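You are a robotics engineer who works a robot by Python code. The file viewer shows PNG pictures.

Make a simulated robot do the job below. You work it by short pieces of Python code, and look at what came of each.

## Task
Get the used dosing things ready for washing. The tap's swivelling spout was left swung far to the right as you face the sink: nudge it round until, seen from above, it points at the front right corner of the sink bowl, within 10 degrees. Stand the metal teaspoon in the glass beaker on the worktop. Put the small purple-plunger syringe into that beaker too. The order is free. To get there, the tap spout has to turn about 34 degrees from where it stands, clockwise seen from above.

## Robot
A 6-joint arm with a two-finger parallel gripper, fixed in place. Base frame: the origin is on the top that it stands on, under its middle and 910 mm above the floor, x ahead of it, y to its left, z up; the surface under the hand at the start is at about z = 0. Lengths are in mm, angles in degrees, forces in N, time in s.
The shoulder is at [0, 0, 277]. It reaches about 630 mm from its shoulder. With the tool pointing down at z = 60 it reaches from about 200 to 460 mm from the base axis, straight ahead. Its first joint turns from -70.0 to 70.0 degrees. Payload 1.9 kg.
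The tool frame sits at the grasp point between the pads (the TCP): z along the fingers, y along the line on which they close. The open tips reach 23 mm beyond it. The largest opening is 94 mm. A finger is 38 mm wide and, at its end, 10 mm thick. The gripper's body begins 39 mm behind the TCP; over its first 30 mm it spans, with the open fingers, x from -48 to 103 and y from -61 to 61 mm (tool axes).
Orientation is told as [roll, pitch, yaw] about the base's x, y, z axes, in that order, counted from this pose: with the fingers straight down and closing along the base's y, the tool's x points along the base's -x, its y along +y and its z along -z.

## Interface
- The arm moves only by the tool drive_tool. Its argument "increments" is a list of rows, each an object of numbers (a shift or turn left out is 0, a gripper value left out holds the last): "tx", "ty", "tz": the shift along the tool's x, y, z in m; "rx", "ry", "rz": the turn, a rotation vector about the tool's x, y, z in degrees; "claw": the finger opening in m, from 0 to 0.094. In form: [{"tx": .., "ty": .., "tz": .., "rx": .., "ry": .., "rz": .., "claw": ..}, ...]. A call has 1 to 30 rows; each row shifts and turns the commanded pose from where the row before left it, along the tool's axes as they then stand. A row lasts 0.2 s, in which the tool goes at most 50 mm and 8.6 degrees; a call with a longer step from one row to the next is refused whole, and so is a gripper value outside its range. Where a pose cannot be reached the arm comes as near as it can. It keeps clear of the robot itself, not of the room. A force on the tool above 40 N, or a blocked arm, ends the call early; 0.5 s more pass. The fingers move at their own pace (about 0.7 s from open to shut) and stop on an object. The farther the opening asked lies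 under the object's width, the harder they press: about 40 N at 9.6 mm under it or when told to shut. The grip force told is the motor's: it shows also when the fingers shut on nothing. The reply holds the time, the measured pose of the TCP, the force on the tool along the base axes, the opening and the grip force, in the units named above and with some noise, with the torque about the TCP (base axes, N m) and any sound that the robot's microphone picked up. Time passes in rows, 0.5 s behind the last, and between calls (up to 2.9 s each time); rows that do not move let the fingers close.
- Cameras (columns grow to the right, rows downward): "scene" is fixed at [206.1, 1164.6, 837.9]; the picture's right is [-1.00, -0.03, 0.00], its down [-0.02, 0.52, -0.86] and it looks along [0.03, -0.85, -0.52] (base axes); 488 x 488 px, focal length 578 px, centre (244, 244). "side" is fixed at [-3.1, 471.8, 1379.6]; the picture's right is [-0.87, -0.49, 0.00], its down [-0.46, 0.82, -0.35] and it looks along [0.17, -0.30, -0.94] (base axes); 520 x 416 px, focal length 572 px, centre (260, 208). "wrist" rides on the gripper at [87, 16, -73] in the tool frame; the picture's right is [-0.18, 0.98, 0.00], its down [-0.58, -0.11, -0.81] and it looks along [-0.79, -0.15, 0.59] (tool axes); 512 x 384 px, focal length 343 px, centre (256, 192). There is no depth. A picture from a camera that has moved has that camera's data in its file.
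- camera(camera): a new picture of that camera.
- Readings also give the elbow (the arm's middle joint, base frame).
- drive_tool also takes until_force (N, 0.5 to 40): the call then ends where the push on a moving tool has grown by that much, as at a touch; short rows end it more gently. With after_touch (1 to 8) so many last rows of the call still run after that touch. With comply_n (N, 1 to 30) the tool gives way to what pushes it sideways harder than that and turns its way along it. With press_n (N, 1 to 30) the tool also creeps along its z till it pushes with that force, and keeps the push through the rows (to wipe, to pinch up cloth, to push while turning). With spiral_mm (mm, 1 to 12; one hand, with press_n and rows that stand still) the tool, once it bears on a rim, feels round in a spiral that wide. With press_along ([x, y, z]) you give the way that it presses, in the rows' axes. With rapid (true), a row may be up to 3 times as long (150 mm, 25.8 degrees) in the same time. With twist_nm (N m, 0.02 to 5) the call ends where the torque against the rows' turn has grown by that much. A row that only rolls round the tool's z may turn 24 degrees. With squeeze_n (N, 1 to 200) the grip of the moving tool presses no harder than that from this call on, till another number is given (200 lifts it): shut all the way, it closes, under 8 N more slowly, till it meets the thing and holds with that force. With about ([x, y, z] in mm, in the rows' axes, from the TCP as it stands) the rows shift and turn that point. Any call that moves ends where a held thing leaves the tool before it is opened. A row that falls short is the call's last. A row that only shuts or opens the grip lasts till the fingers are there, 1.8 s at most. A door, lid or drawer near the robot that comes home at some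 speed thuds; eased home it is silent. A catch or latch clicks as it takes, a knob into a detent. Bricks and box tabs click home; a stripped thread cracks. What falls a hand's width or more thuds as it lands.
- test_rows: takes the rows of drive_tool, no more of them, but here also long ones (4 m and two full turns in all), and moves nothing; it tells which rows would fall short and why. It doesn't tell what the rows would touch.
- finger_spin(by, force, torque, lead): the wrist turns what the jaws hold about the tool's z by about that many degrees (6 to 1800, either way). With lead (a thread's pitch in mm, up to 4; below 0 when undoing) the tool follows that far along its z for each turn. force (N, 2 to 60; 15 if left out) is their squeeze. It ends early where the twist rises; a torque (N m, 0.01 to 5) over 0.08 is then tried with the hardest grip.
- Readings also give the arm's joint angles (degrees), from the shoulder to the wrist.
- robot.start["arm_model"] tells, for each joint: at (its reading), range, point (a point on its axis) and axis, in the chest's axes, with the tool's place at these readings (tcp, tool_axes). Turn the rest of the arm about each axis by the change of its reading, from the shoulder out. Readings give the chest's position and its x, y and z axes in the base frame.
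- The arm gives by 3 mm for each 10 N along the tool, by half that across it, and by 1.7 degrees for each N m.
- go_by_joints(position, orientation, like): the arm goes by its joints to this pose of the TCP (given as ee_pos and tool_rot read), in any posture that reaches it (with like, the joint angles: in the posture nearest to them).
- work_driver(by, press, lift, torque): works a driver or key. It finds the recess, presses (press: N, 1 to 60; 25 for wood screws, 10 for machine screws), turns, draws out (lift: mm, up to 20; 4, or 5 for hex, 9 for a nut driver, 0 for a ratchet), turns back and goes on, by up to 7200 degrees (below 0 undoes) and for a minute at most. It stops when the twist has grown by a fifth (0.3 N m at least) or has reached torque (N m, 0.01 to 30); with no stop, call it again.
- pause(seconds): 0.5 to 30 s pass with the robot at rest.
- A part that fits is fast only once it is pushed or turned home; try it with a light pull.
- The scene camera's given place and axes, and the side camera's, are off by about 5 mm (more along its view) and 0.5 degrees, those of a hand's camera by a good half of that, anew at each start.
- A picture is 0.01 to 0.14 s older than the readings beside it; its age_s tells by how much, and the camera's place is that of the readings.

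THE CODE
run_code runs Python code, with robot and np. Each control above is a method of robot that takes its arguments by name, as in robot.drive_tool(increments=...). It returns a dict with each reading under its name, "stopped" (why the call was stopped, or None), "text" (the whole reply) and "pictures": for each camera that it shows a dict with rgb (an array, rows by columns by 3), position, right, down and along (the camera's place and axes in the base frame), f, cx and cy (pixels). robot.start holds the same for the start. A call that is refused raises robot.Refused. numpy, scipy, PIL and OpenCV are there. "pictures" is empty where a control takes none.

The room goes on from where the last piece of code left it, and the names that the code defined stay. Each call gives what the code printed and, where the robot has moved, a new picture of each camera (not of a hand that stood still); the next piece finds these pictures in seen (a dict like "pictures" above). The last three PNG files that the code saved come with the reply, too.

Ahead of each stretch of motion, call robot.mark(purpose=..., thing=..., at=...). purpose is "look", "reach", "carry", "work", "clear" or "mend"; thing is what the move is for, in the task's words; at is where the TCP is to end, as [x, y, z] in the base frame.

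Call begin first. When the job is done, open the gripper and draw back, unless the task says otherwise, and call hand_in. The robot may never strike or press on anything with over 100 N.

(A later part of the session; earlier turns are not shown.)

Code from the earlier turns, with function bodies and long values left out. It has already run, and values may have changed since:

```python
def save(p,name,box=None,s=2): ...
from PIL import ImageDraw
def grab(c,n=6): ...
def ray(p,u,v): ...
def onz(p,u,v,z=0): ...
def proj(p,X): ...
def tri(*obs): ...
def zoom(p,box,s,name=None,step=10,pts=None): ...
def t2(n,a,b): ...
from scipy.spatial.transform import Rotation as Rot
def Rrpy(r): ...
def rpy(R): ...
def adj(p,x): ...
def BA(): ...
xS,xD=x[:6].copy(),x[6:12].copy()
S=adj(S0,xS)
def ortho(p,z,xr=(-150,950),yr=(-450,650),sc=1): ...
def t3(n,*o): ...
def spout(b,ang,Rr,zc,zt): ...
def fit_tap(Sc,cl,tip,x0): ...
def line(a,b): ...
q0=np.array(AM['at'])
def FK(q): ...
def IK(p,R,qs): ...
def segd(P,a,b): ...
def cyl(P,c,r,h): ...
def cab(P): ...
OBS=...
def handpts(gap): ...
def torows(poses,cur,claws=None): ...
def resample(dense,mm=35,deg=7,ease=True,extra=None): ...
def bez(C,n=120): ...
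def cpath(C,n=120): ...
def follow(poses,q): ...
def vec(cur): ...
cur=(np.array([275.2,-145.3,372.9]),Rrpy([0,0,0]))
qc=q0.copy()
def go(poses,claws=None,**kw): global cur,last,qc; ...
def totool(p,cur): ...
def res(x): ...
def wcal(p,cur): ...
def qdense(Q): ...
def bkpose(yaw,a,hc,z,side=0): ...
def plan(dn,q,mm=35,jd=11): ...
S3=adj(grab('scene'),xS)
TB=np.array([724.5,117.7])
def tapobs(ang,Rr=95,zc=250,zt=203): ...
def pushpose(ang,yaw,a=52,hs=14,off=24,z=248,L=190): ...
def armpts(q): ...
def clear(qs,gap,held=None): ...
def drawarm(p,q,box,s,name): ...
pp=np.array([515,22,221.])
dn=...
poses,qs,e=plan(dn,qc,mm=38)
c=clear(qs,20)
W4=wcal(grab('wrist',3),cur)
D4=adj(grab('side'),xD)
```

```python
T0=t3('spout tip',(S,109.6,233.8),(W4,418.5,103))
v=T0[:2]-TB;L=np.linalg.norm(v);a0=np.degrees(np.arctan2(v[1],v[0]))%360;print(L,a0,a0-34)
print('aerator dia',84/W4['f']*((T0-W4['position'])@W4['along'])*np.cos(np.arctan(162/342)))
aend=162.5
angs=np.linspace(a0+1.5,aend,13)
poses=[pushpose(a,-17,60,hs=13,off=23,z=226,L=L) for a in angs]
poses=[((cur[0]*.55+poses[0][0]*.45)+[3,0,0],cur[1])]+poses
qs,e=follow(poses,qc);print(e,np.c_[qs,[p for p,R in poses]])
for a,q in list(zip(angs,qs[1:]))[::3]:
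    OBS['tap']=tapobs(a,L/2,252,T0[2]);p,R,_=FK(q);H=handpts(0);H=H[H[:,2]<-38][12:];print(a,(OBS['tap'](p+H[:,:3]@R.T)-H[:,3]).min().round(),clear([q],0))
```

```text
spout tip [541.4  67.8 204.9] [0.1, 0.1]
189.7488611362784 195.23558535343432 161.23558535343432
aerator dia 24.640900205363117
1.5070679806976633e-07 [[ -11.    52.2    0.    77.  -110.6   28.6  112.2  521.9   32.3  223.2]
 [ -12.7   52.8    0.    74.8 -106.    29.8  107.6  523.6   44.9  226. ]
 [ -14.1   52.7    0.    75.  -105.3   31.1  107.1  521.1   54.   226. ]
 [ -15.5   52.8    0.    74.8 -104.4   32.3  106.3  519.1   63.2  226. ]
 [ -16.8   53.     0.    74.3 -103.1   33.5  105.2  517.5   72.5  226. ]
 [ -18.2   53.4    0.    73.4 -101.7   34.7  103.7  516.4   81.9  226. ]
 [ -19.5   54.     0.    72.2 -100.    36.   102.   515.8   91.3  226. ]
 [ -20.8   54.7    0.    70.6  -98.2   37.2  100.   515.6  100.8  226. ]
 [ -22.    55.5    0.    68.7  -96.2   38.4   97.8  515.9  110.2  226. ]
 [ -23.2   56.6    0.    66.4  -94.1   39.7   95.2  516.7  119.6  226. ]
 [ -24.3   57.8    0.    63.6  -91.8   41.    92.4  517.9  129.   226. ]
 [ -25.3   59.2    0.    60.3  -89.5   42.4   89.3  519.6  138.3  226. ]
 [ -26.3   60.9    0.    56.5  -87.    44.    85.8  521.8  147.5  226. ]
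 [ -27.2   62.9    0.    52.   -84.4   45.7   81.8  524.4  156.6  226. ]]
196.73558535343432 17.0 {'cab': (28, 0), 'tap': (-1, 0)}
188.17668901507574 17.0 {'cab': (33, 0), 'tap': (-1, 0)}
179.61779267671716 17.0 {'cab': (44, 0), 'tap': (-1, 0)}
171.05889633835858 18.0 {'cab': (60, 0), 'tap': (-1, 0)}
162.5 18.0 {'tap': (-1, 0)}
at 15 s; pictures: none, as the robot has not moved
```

```python
robot.mark(purpose='work',thing="tap's swivelling spout",at=poses[-1][0].tolist())
r=go(poses,until_force=25)
W5=wcal(grab('wrist',3),cur);S5=adj(grab('scene'),xS);D5=adj(grab('side'),xD)
zoom(S5,(0,160,160,340),6,'a.png',pts=spout(TB,162.5,L/2,252,T0[2])[::-20]);zoom(D5,(285,105,350,170),11,'b.png')
```

```text
time: 21.0
ee_pos: [526.3, 156.2, 226.6]
tool_rot: [-0.3, -60.1, -16.8]
wrist_force: [-0.5, 0.2, -0.5]
torque: [-0.03, -0.03, 0.0]
finger_gap: 0.5
grip_force: 30.6
joint angles: [-27.1, 63.4, 0.0, 50.9, -83.6, 45.9, 80.5]
elbow: [215.8, 106.5, 370.0]
joints allow a turn about the tool's z of: [90.0, -250.0]

stopped: None
aim [524.4 156.6 226. ] [ -0. -60. -17.] fk [526.2 156.1 226.4]
at 21 s; pictures: scene, wrist, side, a.png, b.png
```

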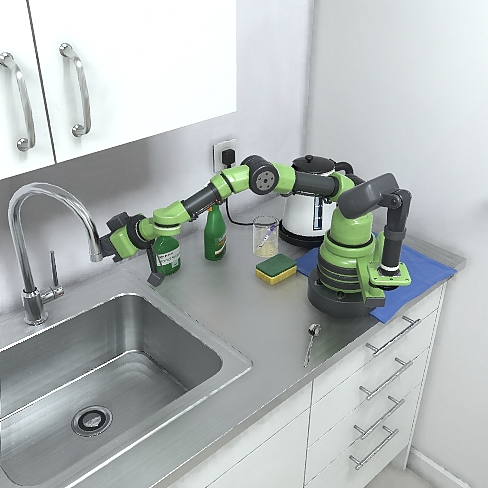

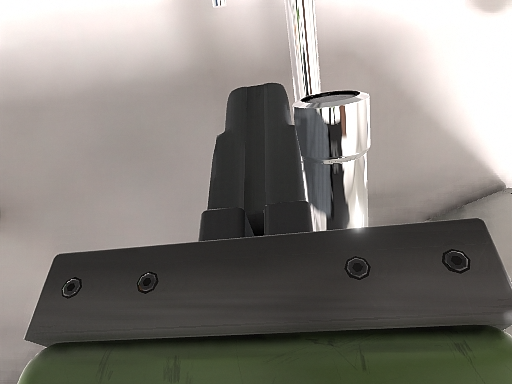

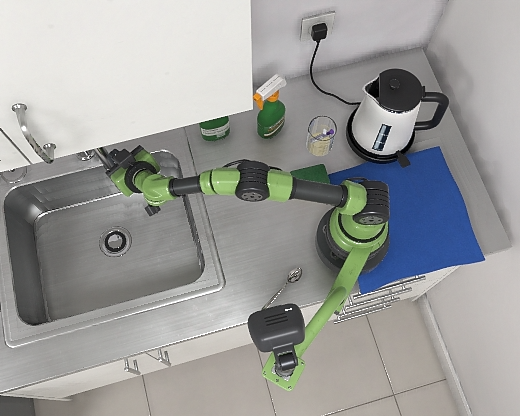

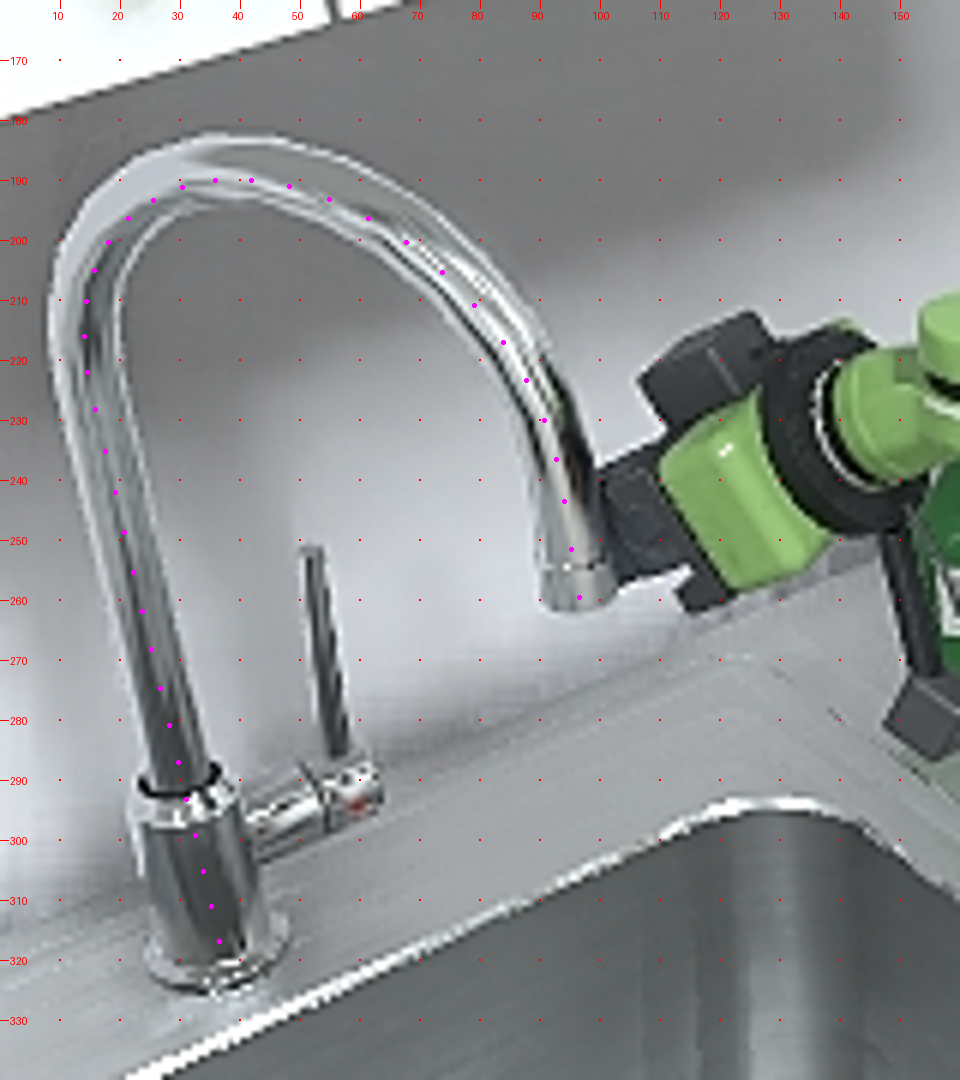

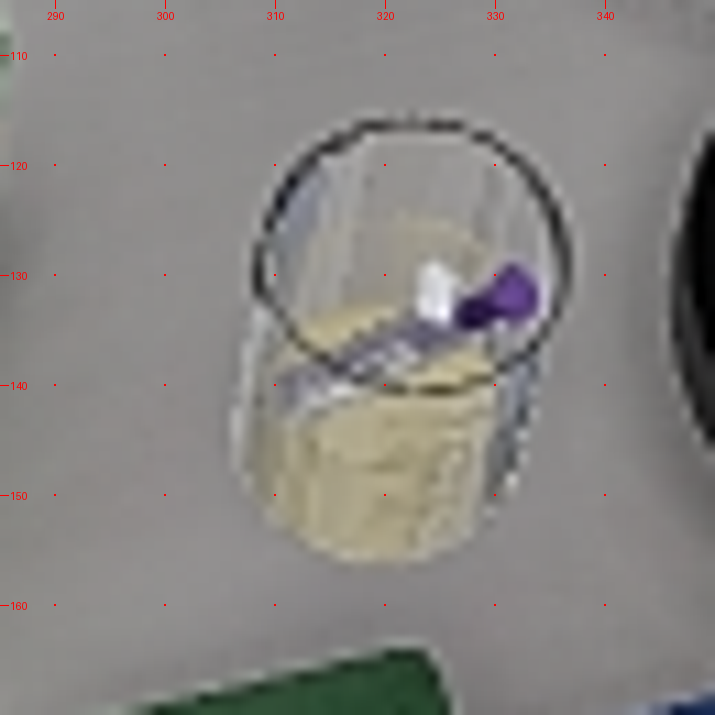

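```python
T1=t3('spout tip',(S5,96.5,259.5),(W5,332,98));v=T1[:2]-TB;print(np.linalg.norm(v),np.degrees(np.arctan2(v[1],v[0])))
OBS['tap']=tapobs(162.5,L/2,255,205)
zoom(S5,(245,205,290,265),14,'a.png');ortho(D5,7,(40,160),(110,280),6).save('b.png');ortho(S5,3,(40,160),(110,280),6).save('c.png')
for yw in(68,70,72,74):
    R=Rrpy([0,40,yw]);p=np.array([103.5,238,1])-R@[-18.5,0,23];print(yw,p,IK(p,R,[-66,70,0,90,0,70,0]))
ps=np.array([108,236,85.])
dn=cpath([vec(cur),[440,140,225,0,-55,-15],[330,190,170,0,-10,10],[150,235,140,0,25,60],[*ps,0,36,69]],70)
poses,qs,e=plan(dn,qc,mm=40,jd=13);print(len(poses),e,clear(qs,0),clear(qs[5:],30));print(np.c_[qs,[p for p,R in poses]])
print(robot.test_rows(increments=torows(poses,cur))['text'])
```

```text
spout tip [543.4 176.2 205.3] [0.7, 0.7]
190.3268342443774 162.10092240833356
68 [103.7 238.6  30.5] (array([-66.9,  73.4,   0. ,  79.6, -23.2,  79.2, -23. ]), np.float64(8.511059221189705e-09))
70 [103.7 238.6  30.5] (array([-67.5,  73.4,   0. ,  79.6, -24.2,  79.1, -23.7]), np.float64(6.067540037602005e-07))
72 [103.7 238.6  30.5] (array([-68. ,  73.4,   0. ,  79.7, -25.1,  79. , -24.4]), np.float64(0.5482472256157352))
74 [103.7 238.6  30.5] (array([-68. ,  73.3,   0. ,  79.9, -25.9,  78.9, -25.6]), np.float64(3.4316110034181144))
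22 1.4755995669262054e-07 {'cab': (57, 3), 'table': (55, 21), 'post': (45, 21), 'tap': (3, 0)} {'cab': (63, 0), 'table': (55, 16), 'post': (45, 16)}
[[-27.4  60.8   0.   56.5 -86.1  44.8  85.  517.5 155.4 225.8]
 [-27.8  56.1   0.   66.1 -88.3  42.4  90.4 499.7 153.8 224.2]
 [-28.3  49.6   0.   78.1 -86.5  37.3  93.1 469.5 154.7 219. ]
 [-28.6  45.1   0.   85.7 -80.   32.1  89.3 443.1 158.1 212.9]
 [-28.9  41.9   0.   90.9 -70.   28.   80.5 419.8 162.4 206.8]
 [-29.2  39.7   0.   94.3 -57.8  25.5  68.1 399.  166.9 201. ]
 [-29.5  38.3   0.   96.5 -46.3  24.9  55.4 381.8 170.9 196. ]
 [-30.   37.4   0.   98.1 -35.7  25.7  42.6 365.3 175.1 191.1]
 [-30.7  36.7   0.   99.4 -26.2  28.   29.8 347.2 179.8 185.7]
 [-31.7  36.5   0.  100.3 -19.   31.7  18.3 327.4 185.1 179.6]
 [-33.1  36.7   0.  100.8 -14.8  36.    9.4 307.7 190.4 173.5]
 [-34.8  37.3   0.  101.  -12.8  40.6   2.5 288.1 195.7 167.3]
 [-37.   38.2   0.  100.9 -12.3  45.2  -2.9 268.6 200.9 161. ]
 [-39.5  39.5   0.  100.5 -12.6  49.8  -7.3 249.1 206.1 154.6]
 [-42.3  41.1   0.  100.  -13.6  54.2 -10.9 229.5 211.2 147.9]
 [-45.6  43.    0.   99.2 -15.   58.4 -13.8 209.9 216.2 140.9]
 [-49.1  45.3   0.   98.2 -16.6  62.5 -16.3 190.2 220.9 133.4]
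 [-53.   47.9   0.   97.  -18.3  66.4 -18.4 170.4 225.5 125.3]
 [-57.2  51.    0.   95.3 -20.1  70.2 -20.3 150.5 229.7 115.9]
 [-61.5  54.7   0.   93.2 -21.9  73.9 -21.9 130.4 233.4 104.4]
 [-64.9  58.2   0.   91.1 -23.1  76.5 -23.  115.1 235.5  92.7]
 [-66.4  60.3   0.   89.9 -23.6  77.6 -23.3 108.  236.   85. ]]
every row is in reach
at 21 s; pictures: scene, wrist, side, a.png, b.png, c.png
```

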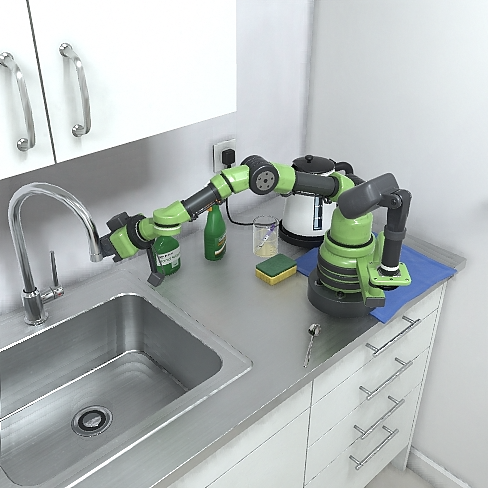

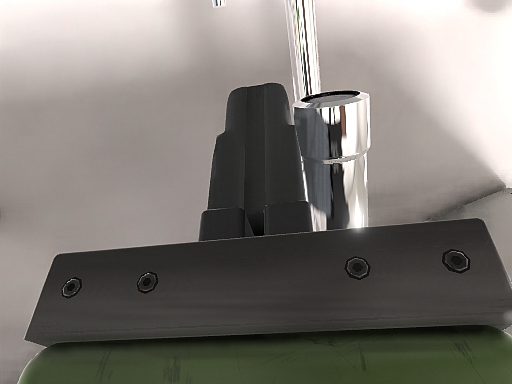

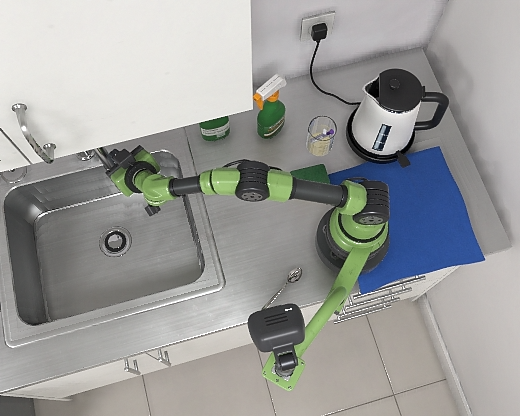

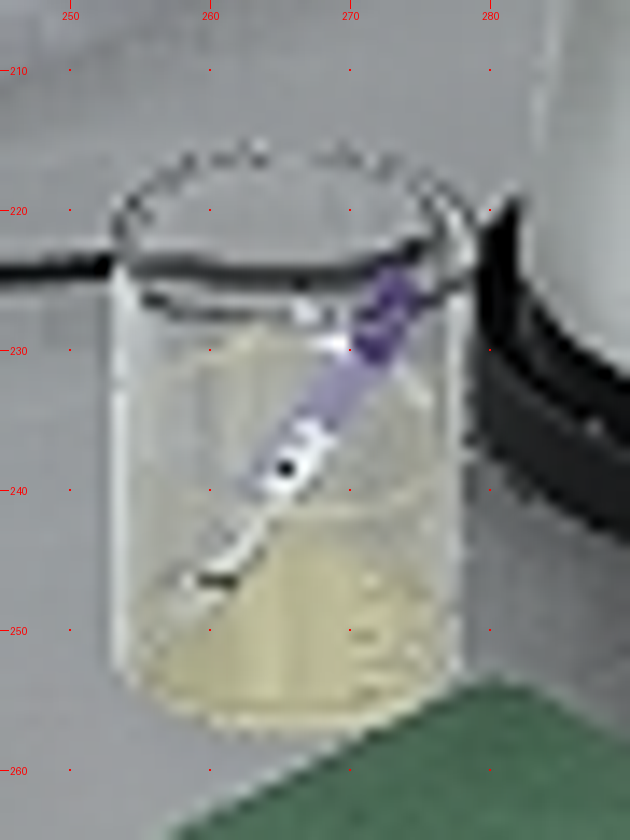

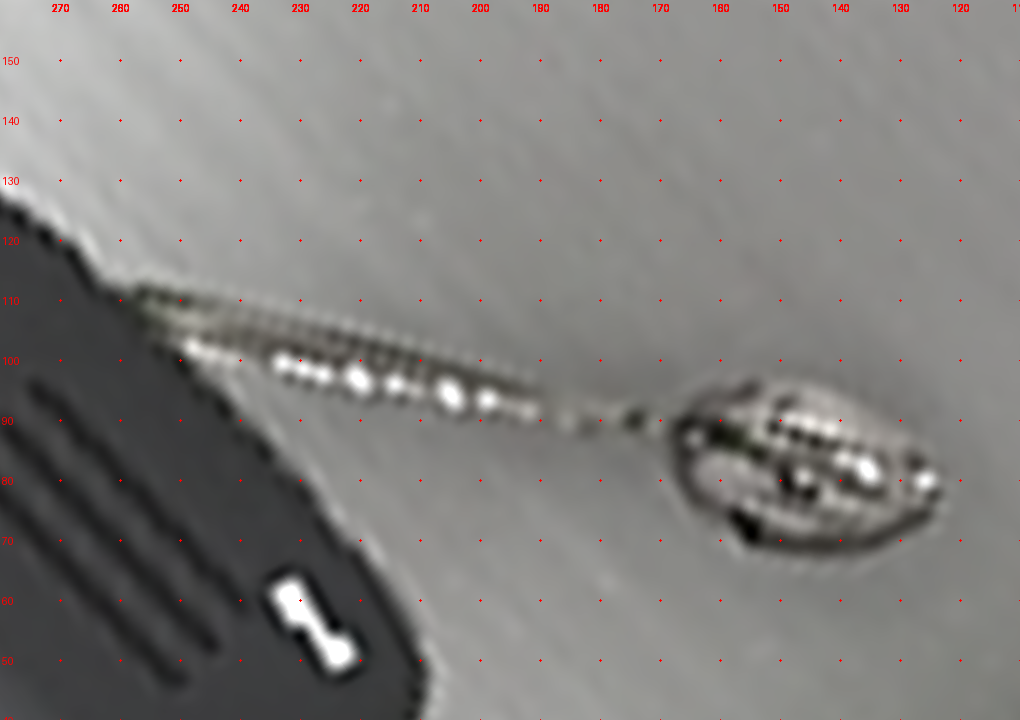

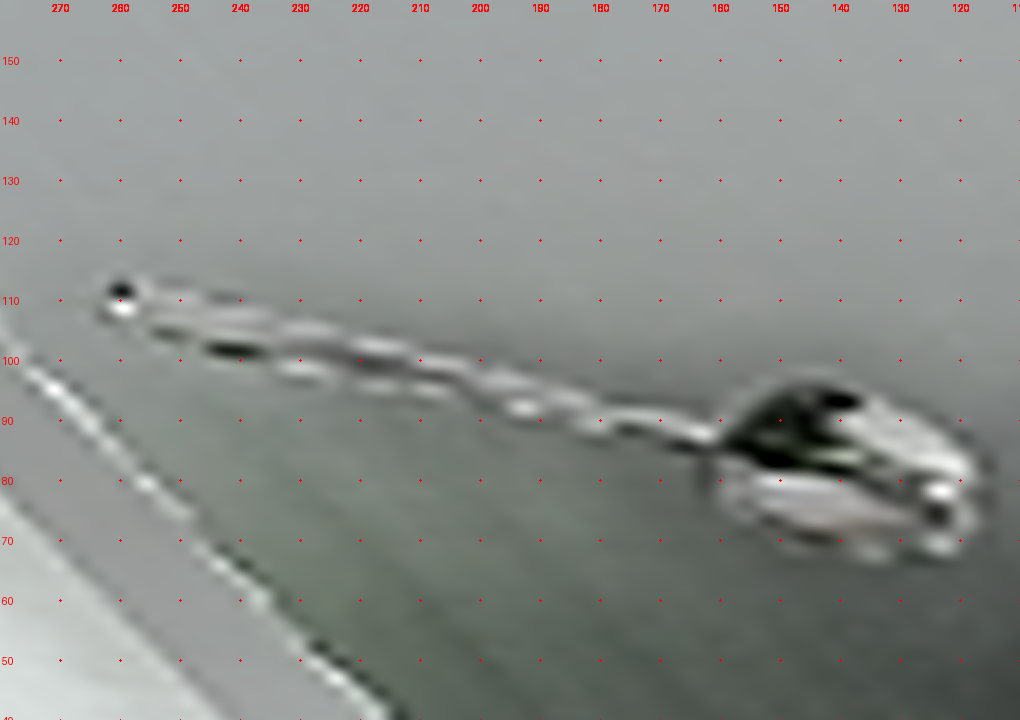

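```python
ps=np.array([105.5,235,78.])
dn=cpath([vec(cur),[440,140,225,0,-55,-15],[330,190,170,0,-10,10],[135,235,140,0,28,62],[*ps,0,38,70]],70)
poses,qs,e=plan(dn,qc,mm=40,jd=13);print(len(poses),e,clear(qs[5:],30),qs[-1])
robot.mark(purpose='reach',thing='metal teaspoon',at=ps.tolist())
r=go(poses,[0]*5+list(np.linspace(0,28,6)[1:])+[28]*(len(poses)-10))
W6=wcal(grab('wrist',3),cur);S6=adj(grab('scene'),xS);D6=adj(grab('side'),xD)
ortho(W6,4,(50,150),(160,280),9).save('a.png');zoom(S6,(270,290,350,390),9,'b.png',pts=[cur[0]+cur[1]@np.array([x,y,23]) for x in(-18.5,18.5) for y in (-24,-14,14,24)])
```

```text
22 2.3032482730170507e-06 {'cab': (63, 0), 'table': (48, 16), 'post': (46, 16)} [-67.   62.6   0.   88.1 -24.6  79.5 -24.2]
time: 26.0
ee_pos: [106.5, 233.1, 78.1]
tool_rot: [0.0, 37.9, 69.9]
wrist_force: [-0.7, -0.2, -0.3]
torque: [-0.01, 0.03, 0.04]
finger_gap: 28.3
grip_force: 0.0
joint angles: [-66.8, 62.5, 0.0, 88.4, -24.6, 79.4, -24.2]
elbow: [92.6, 222.9, 374.7]
joints allow a turn about the tool's z of: [190.0, -140.0]

stopped: None
aim [105.5 235.   78. ] [-0. 38. 70.] fk [106.1 233.7  78.3]
at 26 s; pictures: scene, wrist, side, a.png, b.png
```

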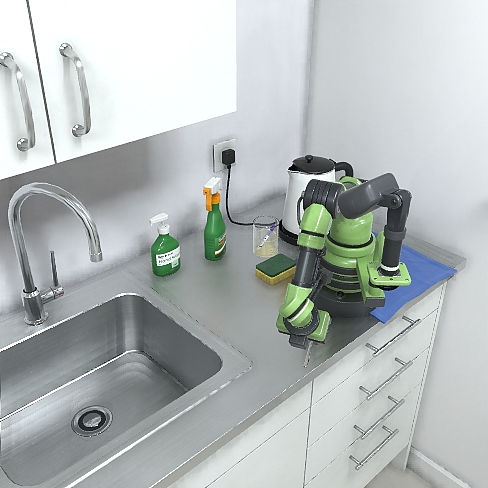

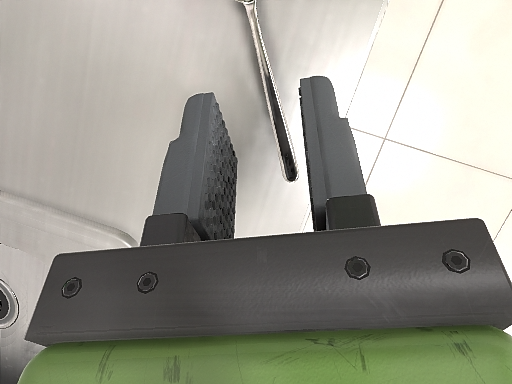

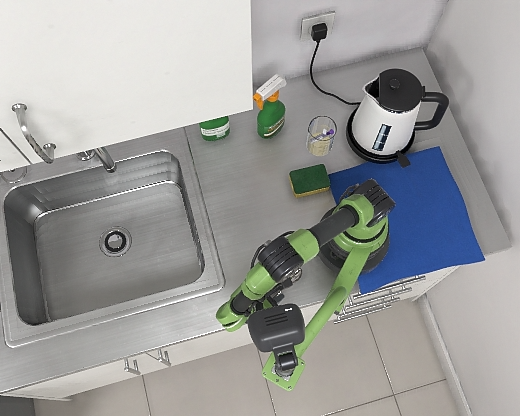

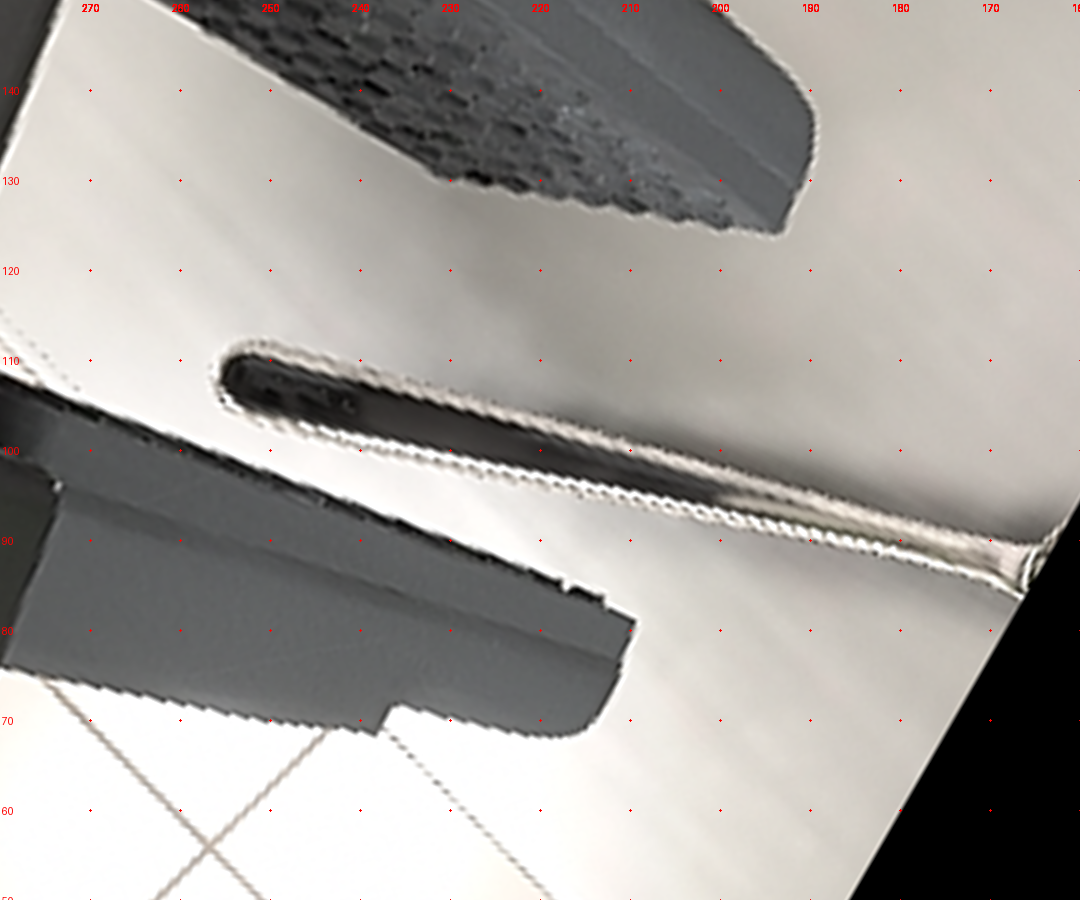

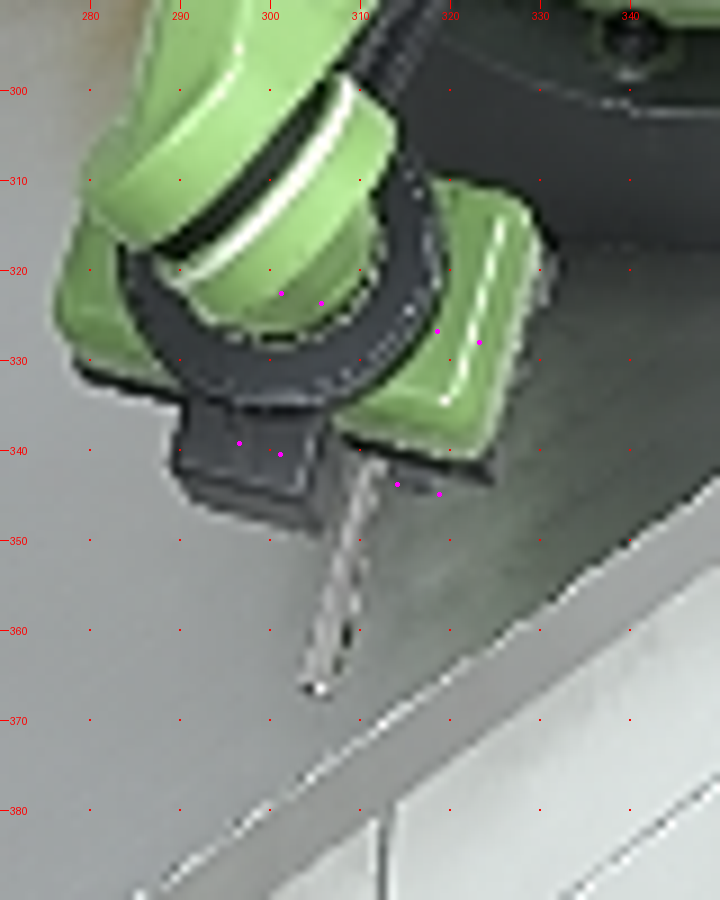

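```python
Rg2=Rrpy([0,40,72]);corner=np.array([101.3,227.5,0.0]);pg2=corner-Rg2@np.array([-18.5,0,23]);print(pg2,IK(pg2,Rg2,qc))
poses=resample(cpath([vec(cur),[*(pg2+[0,0,20]),0,40,72],[*(pg2+[0,0,1.5]),0,40,72]]),mm=14)+[(pg2,Rg2)]
print(robot.test_rows(increments=torows(poses,cur))['text'])
robot.mark(purpose='reach',thing='metal teaspoon',at=pg2.tolist())
r=go(poses,list(np.linspace(28,22,3)[1:])+[22]*(len(poses)-2))
W7=wcal(r['pictures']['wrist'],cur) if 'wrist' in r['pictures'] else wcal(grab('wrist',1),cur)
zoom(W7,(130,0,410,260),4,'a.png',step=20)
if abs(r['wrist_force'][2])<6:
    r=go([cur],[0],squeeze_n=35)
    W8=wcal(grab('wrist',3),cur);zoom(W8,(130,0,410,260),4,'b.png',step=20)
```

```text
[101.5 228.1  29.5] (array([-67.8,  72.2,   0. ,  84. , -24. ,  75.1, -22.9]), np.float64(1.120082539008771e-08))
every row is in reach
time: 27.6
ee_pos: [103.2, 227.2, 29.7]
tool_rot: [-0.1, 40.1, 72.0]
wrist_force: [0.2, 0.2, 3.9]
torque: [0.03, 0.02, 0.01]
finger_gap: 22.4
grip_force: 0.0
joint angles: [-67.6, 72.1, 0.0, 84.1, -24.3, 75.3, -22.9]
elbow: [96.1, 234.0, 330.9]
joints allow a turn about the tool's z of: [190.0, -150.0]

stopped: None
aim [101.5 228.1  29.5] [ 0. 40. 72.] fk [102.7 227.3  30.4]
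time: 28.4
ee_pos: [103.0, 227.6, 29.6]
tool_rot: [0.0, 40.1, 72.0]
wrist_force: [0.3, -0.3, 4.2]
mean force: [-0.73, -0.03, 4.32]
torque: [-0.01, -0.01, 0.04]
finger_gap: 7.1
grip_force: 34.3
joint angles: [-67.7, 72.2, 0.0, 84.0, -24.2, 75.5, -23.1]
elbow: [96.1, 234.0, 330.9]
joints allow a turn about the tool's z of: [190.0, -150.0]

stopped: None
aim [101.5 228.1  29.5] [ 0. 40. 72.] fk [101.8 227.4  30.2]
at 28 s; pictures: scene, wrist, side, a.png, b.png
```

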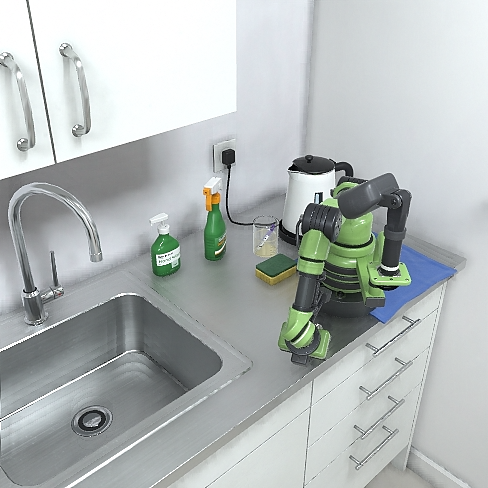

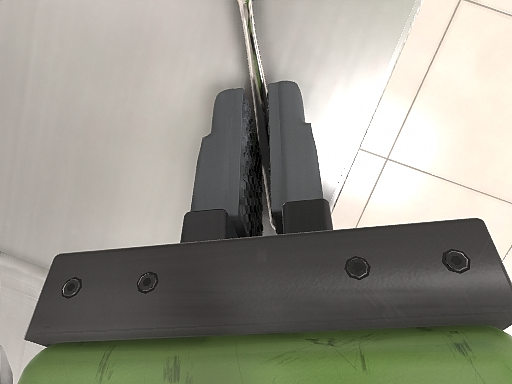

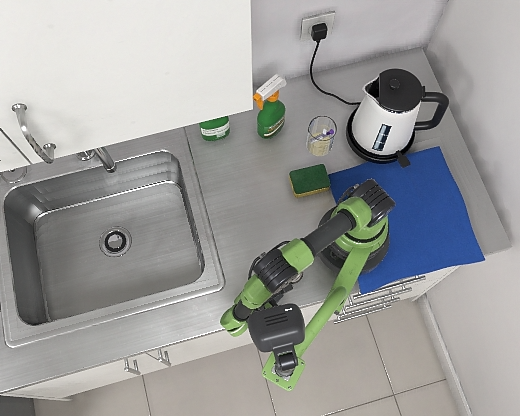

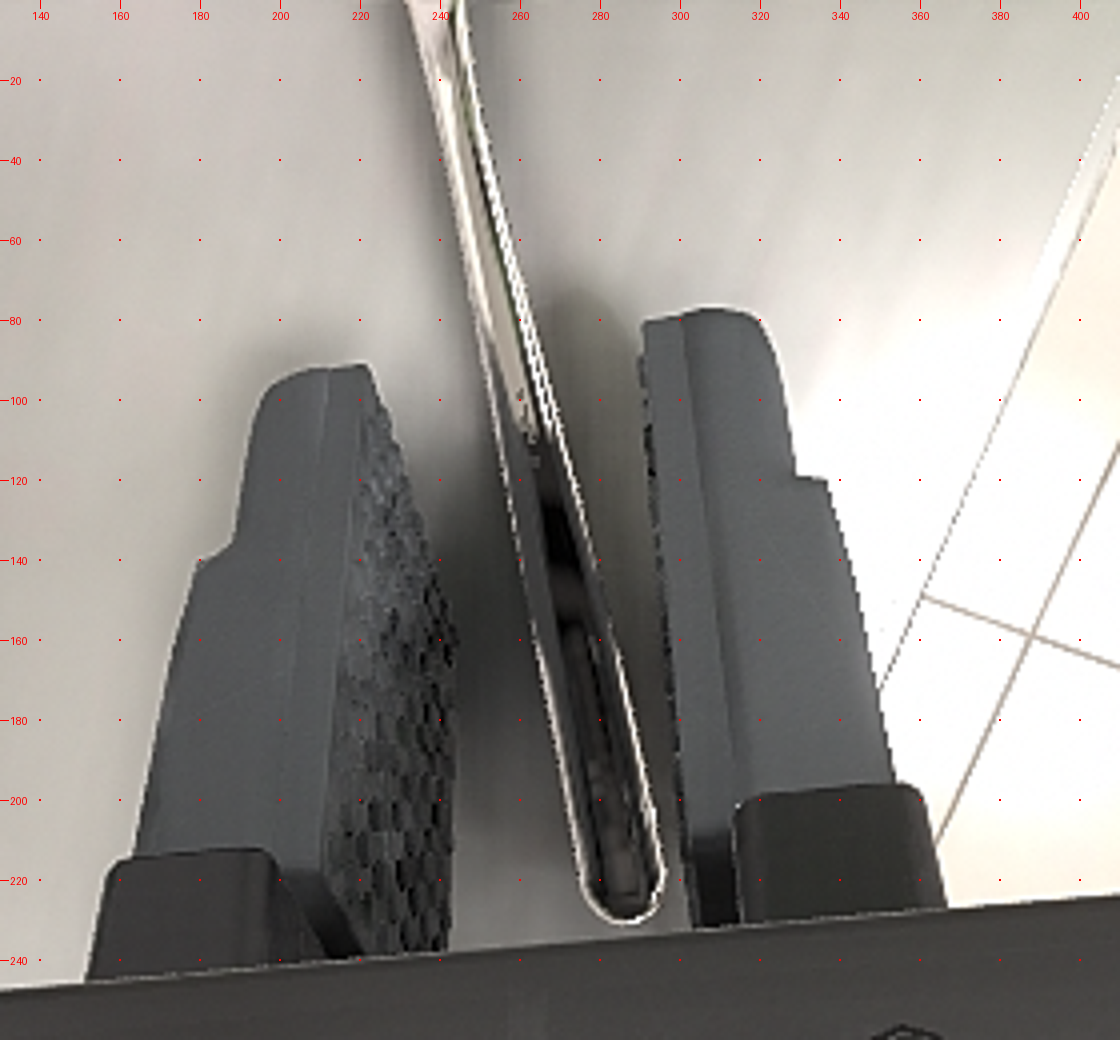

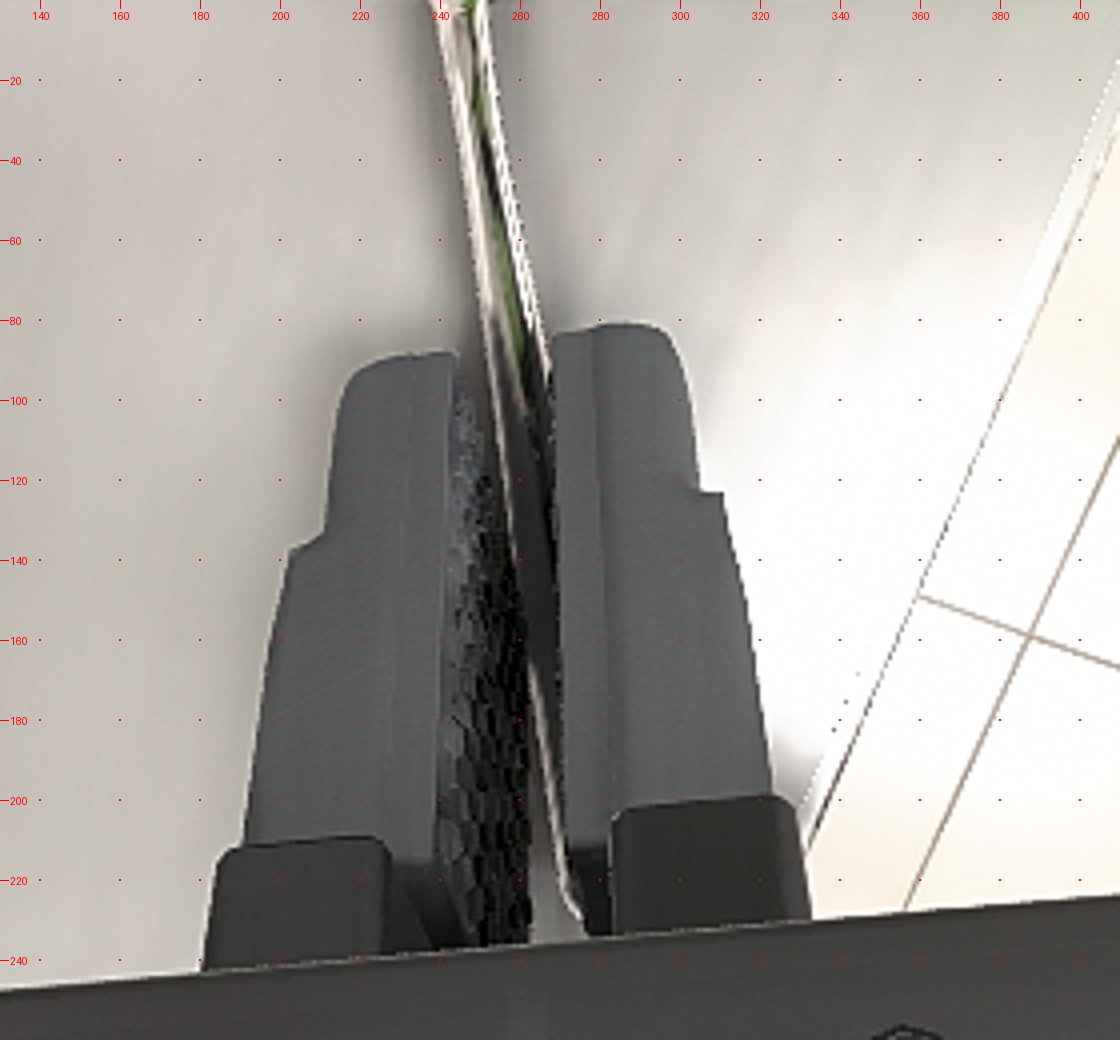

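```python
sp=t3('plunger',(S5,273.5,226.3),(D5,331.7,131.5));sb=t3('barrel end',(S5,258.8,246.7),(D5,311,141))
bt=t3('beaker top',(S5,266,221.7),(D5,322.5,128.3))
hd=np.array([np.cos(np.radians(74)),np.sin(np.radians(74)),0]);ld=np.array([-hd[1],hd[0],0]);g=np.array([101.3,227.5,0])
sp_w=[(g-hd*s+ld*l+[0,0,z],r_) for s,l,z,r_ in[(107,0,8,1),(100,9,8,1),(100,-9,8,1),(100,0,4,1),(85,14,8,1),(85,-14,8,1),(85,0,1,1),(70,10,8,1),(70,-10,8,1),(60,0,9,2),(45,0,8,3),(30,0,7,3),(15,0,5,4),(0,0,4,4),(-30,0,1,4)]]
heldP=np.array([[*(Rg2.T@(X-pg2-[0,0,.5])),r_] for X,r_ in sp_w]);print(heldP[[0,-2,-1]])
def sppose(yaw,a,tip):
    R=Rrpy([0,-a,yaw]);return np.array(tip)-R@heldP[0,:3],R
for yw in(-75,-85,-95):
  for a in(35,42,48):
    for z in(105,5):
        p,R=sppose(yw,a,[192,-177,z]);q,e=IK(p,R,[25,30,0,138,-100,30,140]);print(yw,a,z,p,q,round(e,1),clear([q],14,heldP))
```

```text
plunger [ 171.7 -214.8   72.8] [0.4, 0.4]
barrel end [ 212.3 -189.4   22.6] [0.9, 0.9]
beaker top [ 192.8 -199.8   95. ] [0.2, 0.2]
[[ 68.2  -3.7  86.    1. ]
 [-16.3   0.   20.3   4. ]
 [-41.1   1.    3.3   4. ]]
-75 35 105 [ 197.3 -182.4  214.6] [ 27.5  13.4   0.  140.4 -95.6  29.  122.5] 0.0 {'spray': (65, 0), 'kettle': (56, 0), 'beaker': (12, 0)}
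-75 35 5 [ 197.3 -182.4  114.6] [  27.2   40.8    0.   143.  -146.1   43.5  172. ] 3.5 {'table': (5, 0), 'spray': (43, 0), 'kettle': (39, 0), 'sponge': (36, 0), 'beaker': (1, 0)}
-75 42 105 [ 193.8 -169.4  214.6] [  20.5   14.     0.   146.6 -112.5   39.4  140.9] 0.0 {'kettle': (61, 0), 'beaker': (12, 0)}
-75 42 5 [ 193.8 -169.4  114.6] [  20.    43.5    0.   145.6 -143.7   54.5  172. ] 11.9 {'cab': (66, 0), 'table': (9, 0), 'spray': (48, 0), 'kettle': (51, 0), 'sponge': (38, 0), 'beaker': (2, 0)}
-75 48 105 [ 190.9 -158.4  213.2] [  13.5   16.7    0.   147.  -112.7   48.7  143.3] 11.5 {'beaker': (14, 0)}
-75 48 5 [ 190.9 -158.4  113.2] [  13.4   46.7    0.   146.4 -140.3   62.7  172. ] 19.7 {'cab': (47, 0), 'table': (11, 0), 'spray': (52, 0), 'kettle': (65, 0), 'sponge': (39, 0), 'beaker': (1, 0)}
-85 35 105 [ 196.3 -183.2  214.6] [ 25.   15.4   0.  136.9 -84.9  35.7 119.2] 0.0 {'spray': (62, 0), 'kettle': (52, 0), 'beaker': (12, 0)}
-85 35 5 [ 196.3 -183.2  114.6] [  25.    41.5    0.   140.2 -132.8   41.6  171.6] 0.0 {'table': (4, 0), 'spray': (41, 0), 'kettle': (47, 0), 'sponge': (35, 0), 'beaker': (0, 0)}
-85 42 105 [ 195.1 -169.9  214.6] [ 17.5  16.5   0.  141.7 -98.   44.5 134.8] 0.0 {'spray': (68, 0), 'kettle': (60, 0), 'beaker': (12, 0)}
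-85 42 5 [ 195.1 -169.9  114.6] [  17.4   44.1    0.   141.6 -129.5   51.2  172. ] 6.5 {'cab': (58, 0), 'table': (6, 0), 'spray': (43, 0), 'kettle': (62, 0), 'sponge': (35, 0), 'beaker': (1, 0)}
-85 48 105 [ 194.1 -158.5  213.2] [  10.8   19.1    0.   144.9 -104.9   53.2  144.2] 0.0 {'kettle': (68, 0), 'beaker': (12, 0)}
-85 48 5 [ 194.1 -158.5  113.2] [  10.7   47.4    0.   141.4 -125.6   58.6  172. ] 12.1 {'cab': (39, 0), 'table': (8, 0), 'spray': (46, 0), 'sponge': (35, 0), 'beaker': (0, 0)}
-95 35 105 [ 195.1 -183.9  214.6] [ 23.5  17.6   0.  132.9 -76.8  42.5 117.5] 0.0 {'spray': (57, 0), 'kettle': (49, 0), 'beaker': (12, 0)}
-95 35 5 [ 195.1 -183.9  114.6] [  23.5   42.     0.   136.  -116.    39.9  166.3] 0.0 {'table': (4, 0), 'spray': (35, 0), 'kettle': (56, 0), 'sponge': (34, 0), 'beaker': (0, 0)}
-95 42 105 [ 196.3 -170.5  214.6] [ 16.   19.3   0.  136.1 -86.9  50.3 130.2] 0.0 {'spray': (60, 0), 'kettle': (59, 0), 'beaker': (12, 0)}
-95 42 5 [ 196.3 -170.5  114.6] [  16.    45.1    0.   137.6 -117.    49.6  170.9] 0.0 {'cab': (54, 0), 'table': (4, 0), 'spray': (39, 0), 'sponge': (33, 0), 'beaker': (-1, 0)}
-95 48 105 [ 197.3 -159.2  213.2] [  9.7  22.1   0.  138.  -92.5  57.8 138.1] 0.0 {'spray': (63, 0), 'kettle': (69, 0), 'beaker': (12, 0)}
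-95 48 5 [ 197.3 -159.2  113.2] [   9.7   48.6    0.   137.2 -114.4   56.8  172. ] 1.9 {'cab': (37, 0), 'table': (5, 0), 'spray': (42, 0), 'sponge': (32, 0), 'beaker': (2, 0)}
at 28 s; pictures: none, as the robot has not moved
```

```python
BK=np.array([193.2,-199.9])
ds=(sp-sb)/np.linalg.norm(sp-sb);fl=sp-14*ds;wn=np.cross(ds,[0,0,1]);wn/=np.linalg.norm(wn)
OBS['syr']=lambda P:np.minimum(segd(P,sb-8*ds,sp)-7,segd(P,fl-13*wn,fl+13*wn)-4)
from scipy.optimize import minimize
def sppose2(yw,a,ro,tip):
    R=Rot.from_rotvec(np.radians(ro)*np.array([np.cos(np.radians(yw)),np.sin(np.radians(yw)),0])).as_matrix()@Rrpy([0,-a,yw]);return np.array(tip)-R@heldP[0,:3],R
def fingers(gap):
    return np.array([[x,s*(gap/2+(9.5 if z>5 else 12)),z] for s in(-1,1) for x,z in [(x,23) for x in np.linspace(-18.5,18.5,8)]+[(18.5,z) for z in np.linspace(-10,23,10)]])
def marg(p,R,gap=14):
    P=p+heldP[:,:3]@R.T;F=p+fingers(gap)@R.T
    return np.array([(OBS['beaker'](P)-heldP[:,3]).min(),(OBS['syr'](P)-heldP[:,3]).min(),OBS['beaker'](F).min()])
for yw in(-80,-88):
  for a in(28,32,35):
    s=minimize(lambda x:-marg(*sppose2(yw,a,x[2],[x[0],x[1],5])).min(),[187,-177,0],method='Nelder-Mead',options=dict(initial_simplex=np.array([187,-177,0])+np.vstack([np.zeros(3),3*np.eye(3)])))
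    p,R=sppose2(yw,a,s.x[2],[*s.x[:2],5]);print(yw,a,s.x,marg(p,R),p,IK(p,R,[25,30,0,138,-100,30,140]))
for z,a,x,y in[(105,34,189,-184),(80,36,189,-180),(60,36,188,-177),(40,35,187,-176),(20,33,187,-176),(5,32,187,-176)]:
    p,R=sppose2(-88,a,0,[x,y,z]);print(z,marg(p,R,7),p)
```

```text
-80 28 [ 187.  -172.8    0.7] [3.7 3.7 5.3] [ 192.8 -192.   113. ] (array([  33. ,   39.1,    0. ,  139.3, -139.9,   31.1,  170.9]), np.float64(1.7816864304689778e-08))
-80 32 [ 186.7 -175.8    0.8] [6.3 4.  4. ] [ 191.  -187.5  114.1] (array([  29.9,   39.7,    0. ,  141.4, -140.9,   37.8,  172. ]), np.float64(3.238413368861028))
-80 35 [ 188.9 -178.8    1.7] [9.7 2.9 2.9] [ 190.6 -185.2  114.6] (array([  27.7,   40.2,    0. ,  142.2, -140.6,   41.9,  172. ]), np.float64(8.139500161223193))
-88 28 [ 189.7 -172.     2.8] [3.4 3.4 3.4] [ 188.8 -191.9  113. ] (array([  32.3,   38.9,    0. ,  138.3, -131.7,   30.4,  172. ]), np.float64(2.8429237342379254))
-88 32 [ 186.  -174.7   -1.4] [3.9 3.5 3.5] [ 192.8 -186.8  114. ] (array([  27. ,   40.6,    0. ,  137.6, -123.4,   36.3,  165. ]), np.float64(3.728124637234667e-11))
-88 35 [ 188.1 -177.8   -0.3] [7.3 2.3 2.3] [ 192.6 -184.2  114.6] (array([  25. ,   41.5,    0. ,  139.5, -128.5,   41.2,  170.4]), np.float64(4.8742682457280644e-11))
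105 [17.7 39.7 90.2] [ 193.  -192.4  214.4]
80 [ 9.5 25.  64.9] [ 192.9 -184.5  189.7]
60 [ 6.5 16.  44.8] [ 191.9 -181.5  169.7]
40 [ 5.2  9.5 25.4] [ 191.  -182.4  149.6]
20 [ 5.4  5.4 11.3] [ 191.1 -186.3  129.3]
5 [5.5 2.3 5. ] [ 191.2 -188.2  114.1]
at 28 s; pictures: none, as the robot has not moved
```

```python
pA,RA=sppose2(-86,33,-1.5,[188,-183,108])
dn=cpath([vec(cur),[108,232,125,0,36,69],[235,220,200,0,0,25],[290,0,230,0,-20,-50],[215,-150,250,0,-32,-82],vec((pA,RA))],90)
poses,qs,e=plan(dn,qc,mm=35,jd=11);print(len(poses),e,clear(qs,7,heldP));print(np.c_[qs,[p for p,R in poses],[p+R@heldP[0,:3] for p,R in poses]].round().astype(int))
print(robot.test_rows(increments=torows(poses,cur))['text'])
```

```text
28 5.706383407414203e-09 {'cab': (63, 19), 'table': (9, 0), 'spray': (59, 27), 'kettle': (48, 27), 'beaker': (17, 26), 'post': (53, 1), 'base': (54, 0), 'syr': (42, 27)}
[[ -67   70    0   86  -24   75  -23  103  228   41   72  126   18]
 [ -65   63    0   90  -23   74  -22  111  228   66   75  128   38]
 [ -62   57    0   95  -20   71  -20  123  224   90   79  130   54]
 [ -58   52    0   99  -18   68  -18  135  218  107   84  131   64]
 [ -54   47    0  103  -16   64  -16  147  210  121   88  131   72]
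 [ -51   43    0  107  -14   61  -13  157  202  133   93  131   78]
 [ -47   39    0  110  -12   58  -10  167  192  143   99  131   83]
 [ -44   35    0  113  -11   54   -7  177  181  153  105  130   87]
 [ -41   32    0  116   -9   51   -3  185  170  161  112  128   91]
 [ -37   29    0  119   -9   48    1  193  157  169  120  125   95]
 [ -34   25    0  122   -8   44    5  201  144  176  128  120   98]
 [ -31   23    0  124   -9   42   10  207  130  183  136  115  101]
 [ -28   20    0  127  -10   39   16  213  115  189  145  108  103]
 [ -25   17    0  129  -12   37   22  219   99  195  155  100  106]
 [ -22   15    0  130  -15   35   28  224   83  201  164   90  109]
 [ -20   13    0  132  -18   34   36  228   66  206  173   78  111]
 [ -17   11    0  133  -23   33   43  231   48  210  182   65  113]
 [ -14   10    0  134  -28   32   51  233   30  214  190   49  115]
 [ -10    9    0  135  -33   32   59  235   10  218  198   32  117]
 [  -7    8    0  136  -38   32   66  236  -10  222  204   13  119]
 [  -4    7    0  136  -43   33   73  235  -31  225  209   -8  121]
 [   0    7    0  136  -48   34   80  234  -54  228  213  -31  122]
 [   4    8    0  136  -53   35   85  231  -77  230  215  -57  124]
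 [   9    8    0  135  -58   37   90  226 -102  231  214  -84  124]
 [  14   10    0  135  -63   37   95  220 -130  232  210 -114  123]
 [  21   12    0  134  -68   38  101  209 -160  229  202 -148  120]
 [  26   14    0  133  -73   37  105  200 -183  223  193 -173  114]
 [  28   16    0  133  -77   36  108  195 -193  217  188 -183  108]]
every row is in reach
at 28 s; pictures: scene, wrist, side
```

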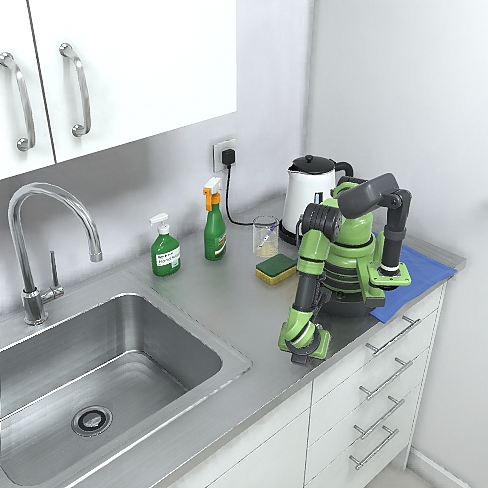

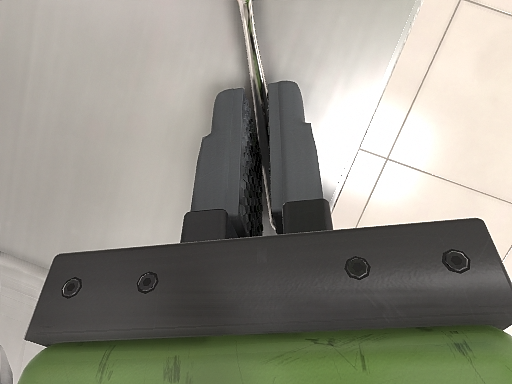

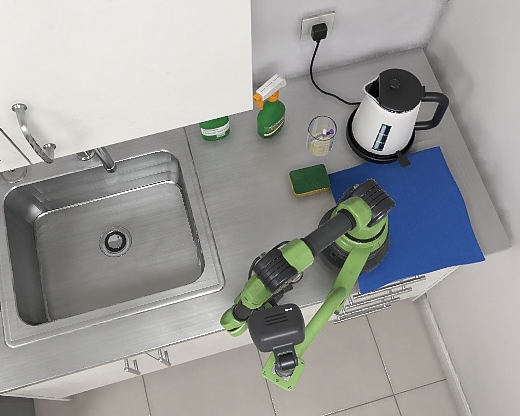

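```python
pF,RF=sppose2(-86,32,-1.5,[186,-175,5])
robot.mark(purpose='carry',thing='metal teaspoon',at=pF.tolist())
r=go(poses)
W9=wcal(grab('wrist',3),cur);S9=adj(grab('scene'),xS);D9=adj(grab('side'),xD)
hp=[cur[0]+cur[1]@h[:3] for h in heldP]
zoom(W9,(130,0,410,260),4,'a.png',step=20,pts=hp);zoom(S9,(235,160,305,265),10,'b.png',pts=hp);zoom(D9,(285,95,355,170),11,'c.png',pts=hp)
```

```text
time: 34.5
ee_pos: [196.8, -192.9, 218.1]
tool_rot: [-1.8, -32.9, -85.1]
wrist_force: [0.0, 0.2, -0.4]
torque: [-0.04, -0.01, 0.04]
finger_gap: 7.1
grip_force: 34.0
joint angles: [28.0, 15.9, 0.0, 132.9, -75.7, 35.8, 107.2]
elbow: [81.3, -43.3, 519.6]
joints allow a turn about the tool's z of: [60.0, -280.0]

stopped: None
aim [ 195.3 -192.9  217.1] [ -1.8 -33.  -85. ] fk [ 196.9 -193.7  217.8]
at 34 s; pictures: scene, wrist, side, a.png, b.png, c.png
```

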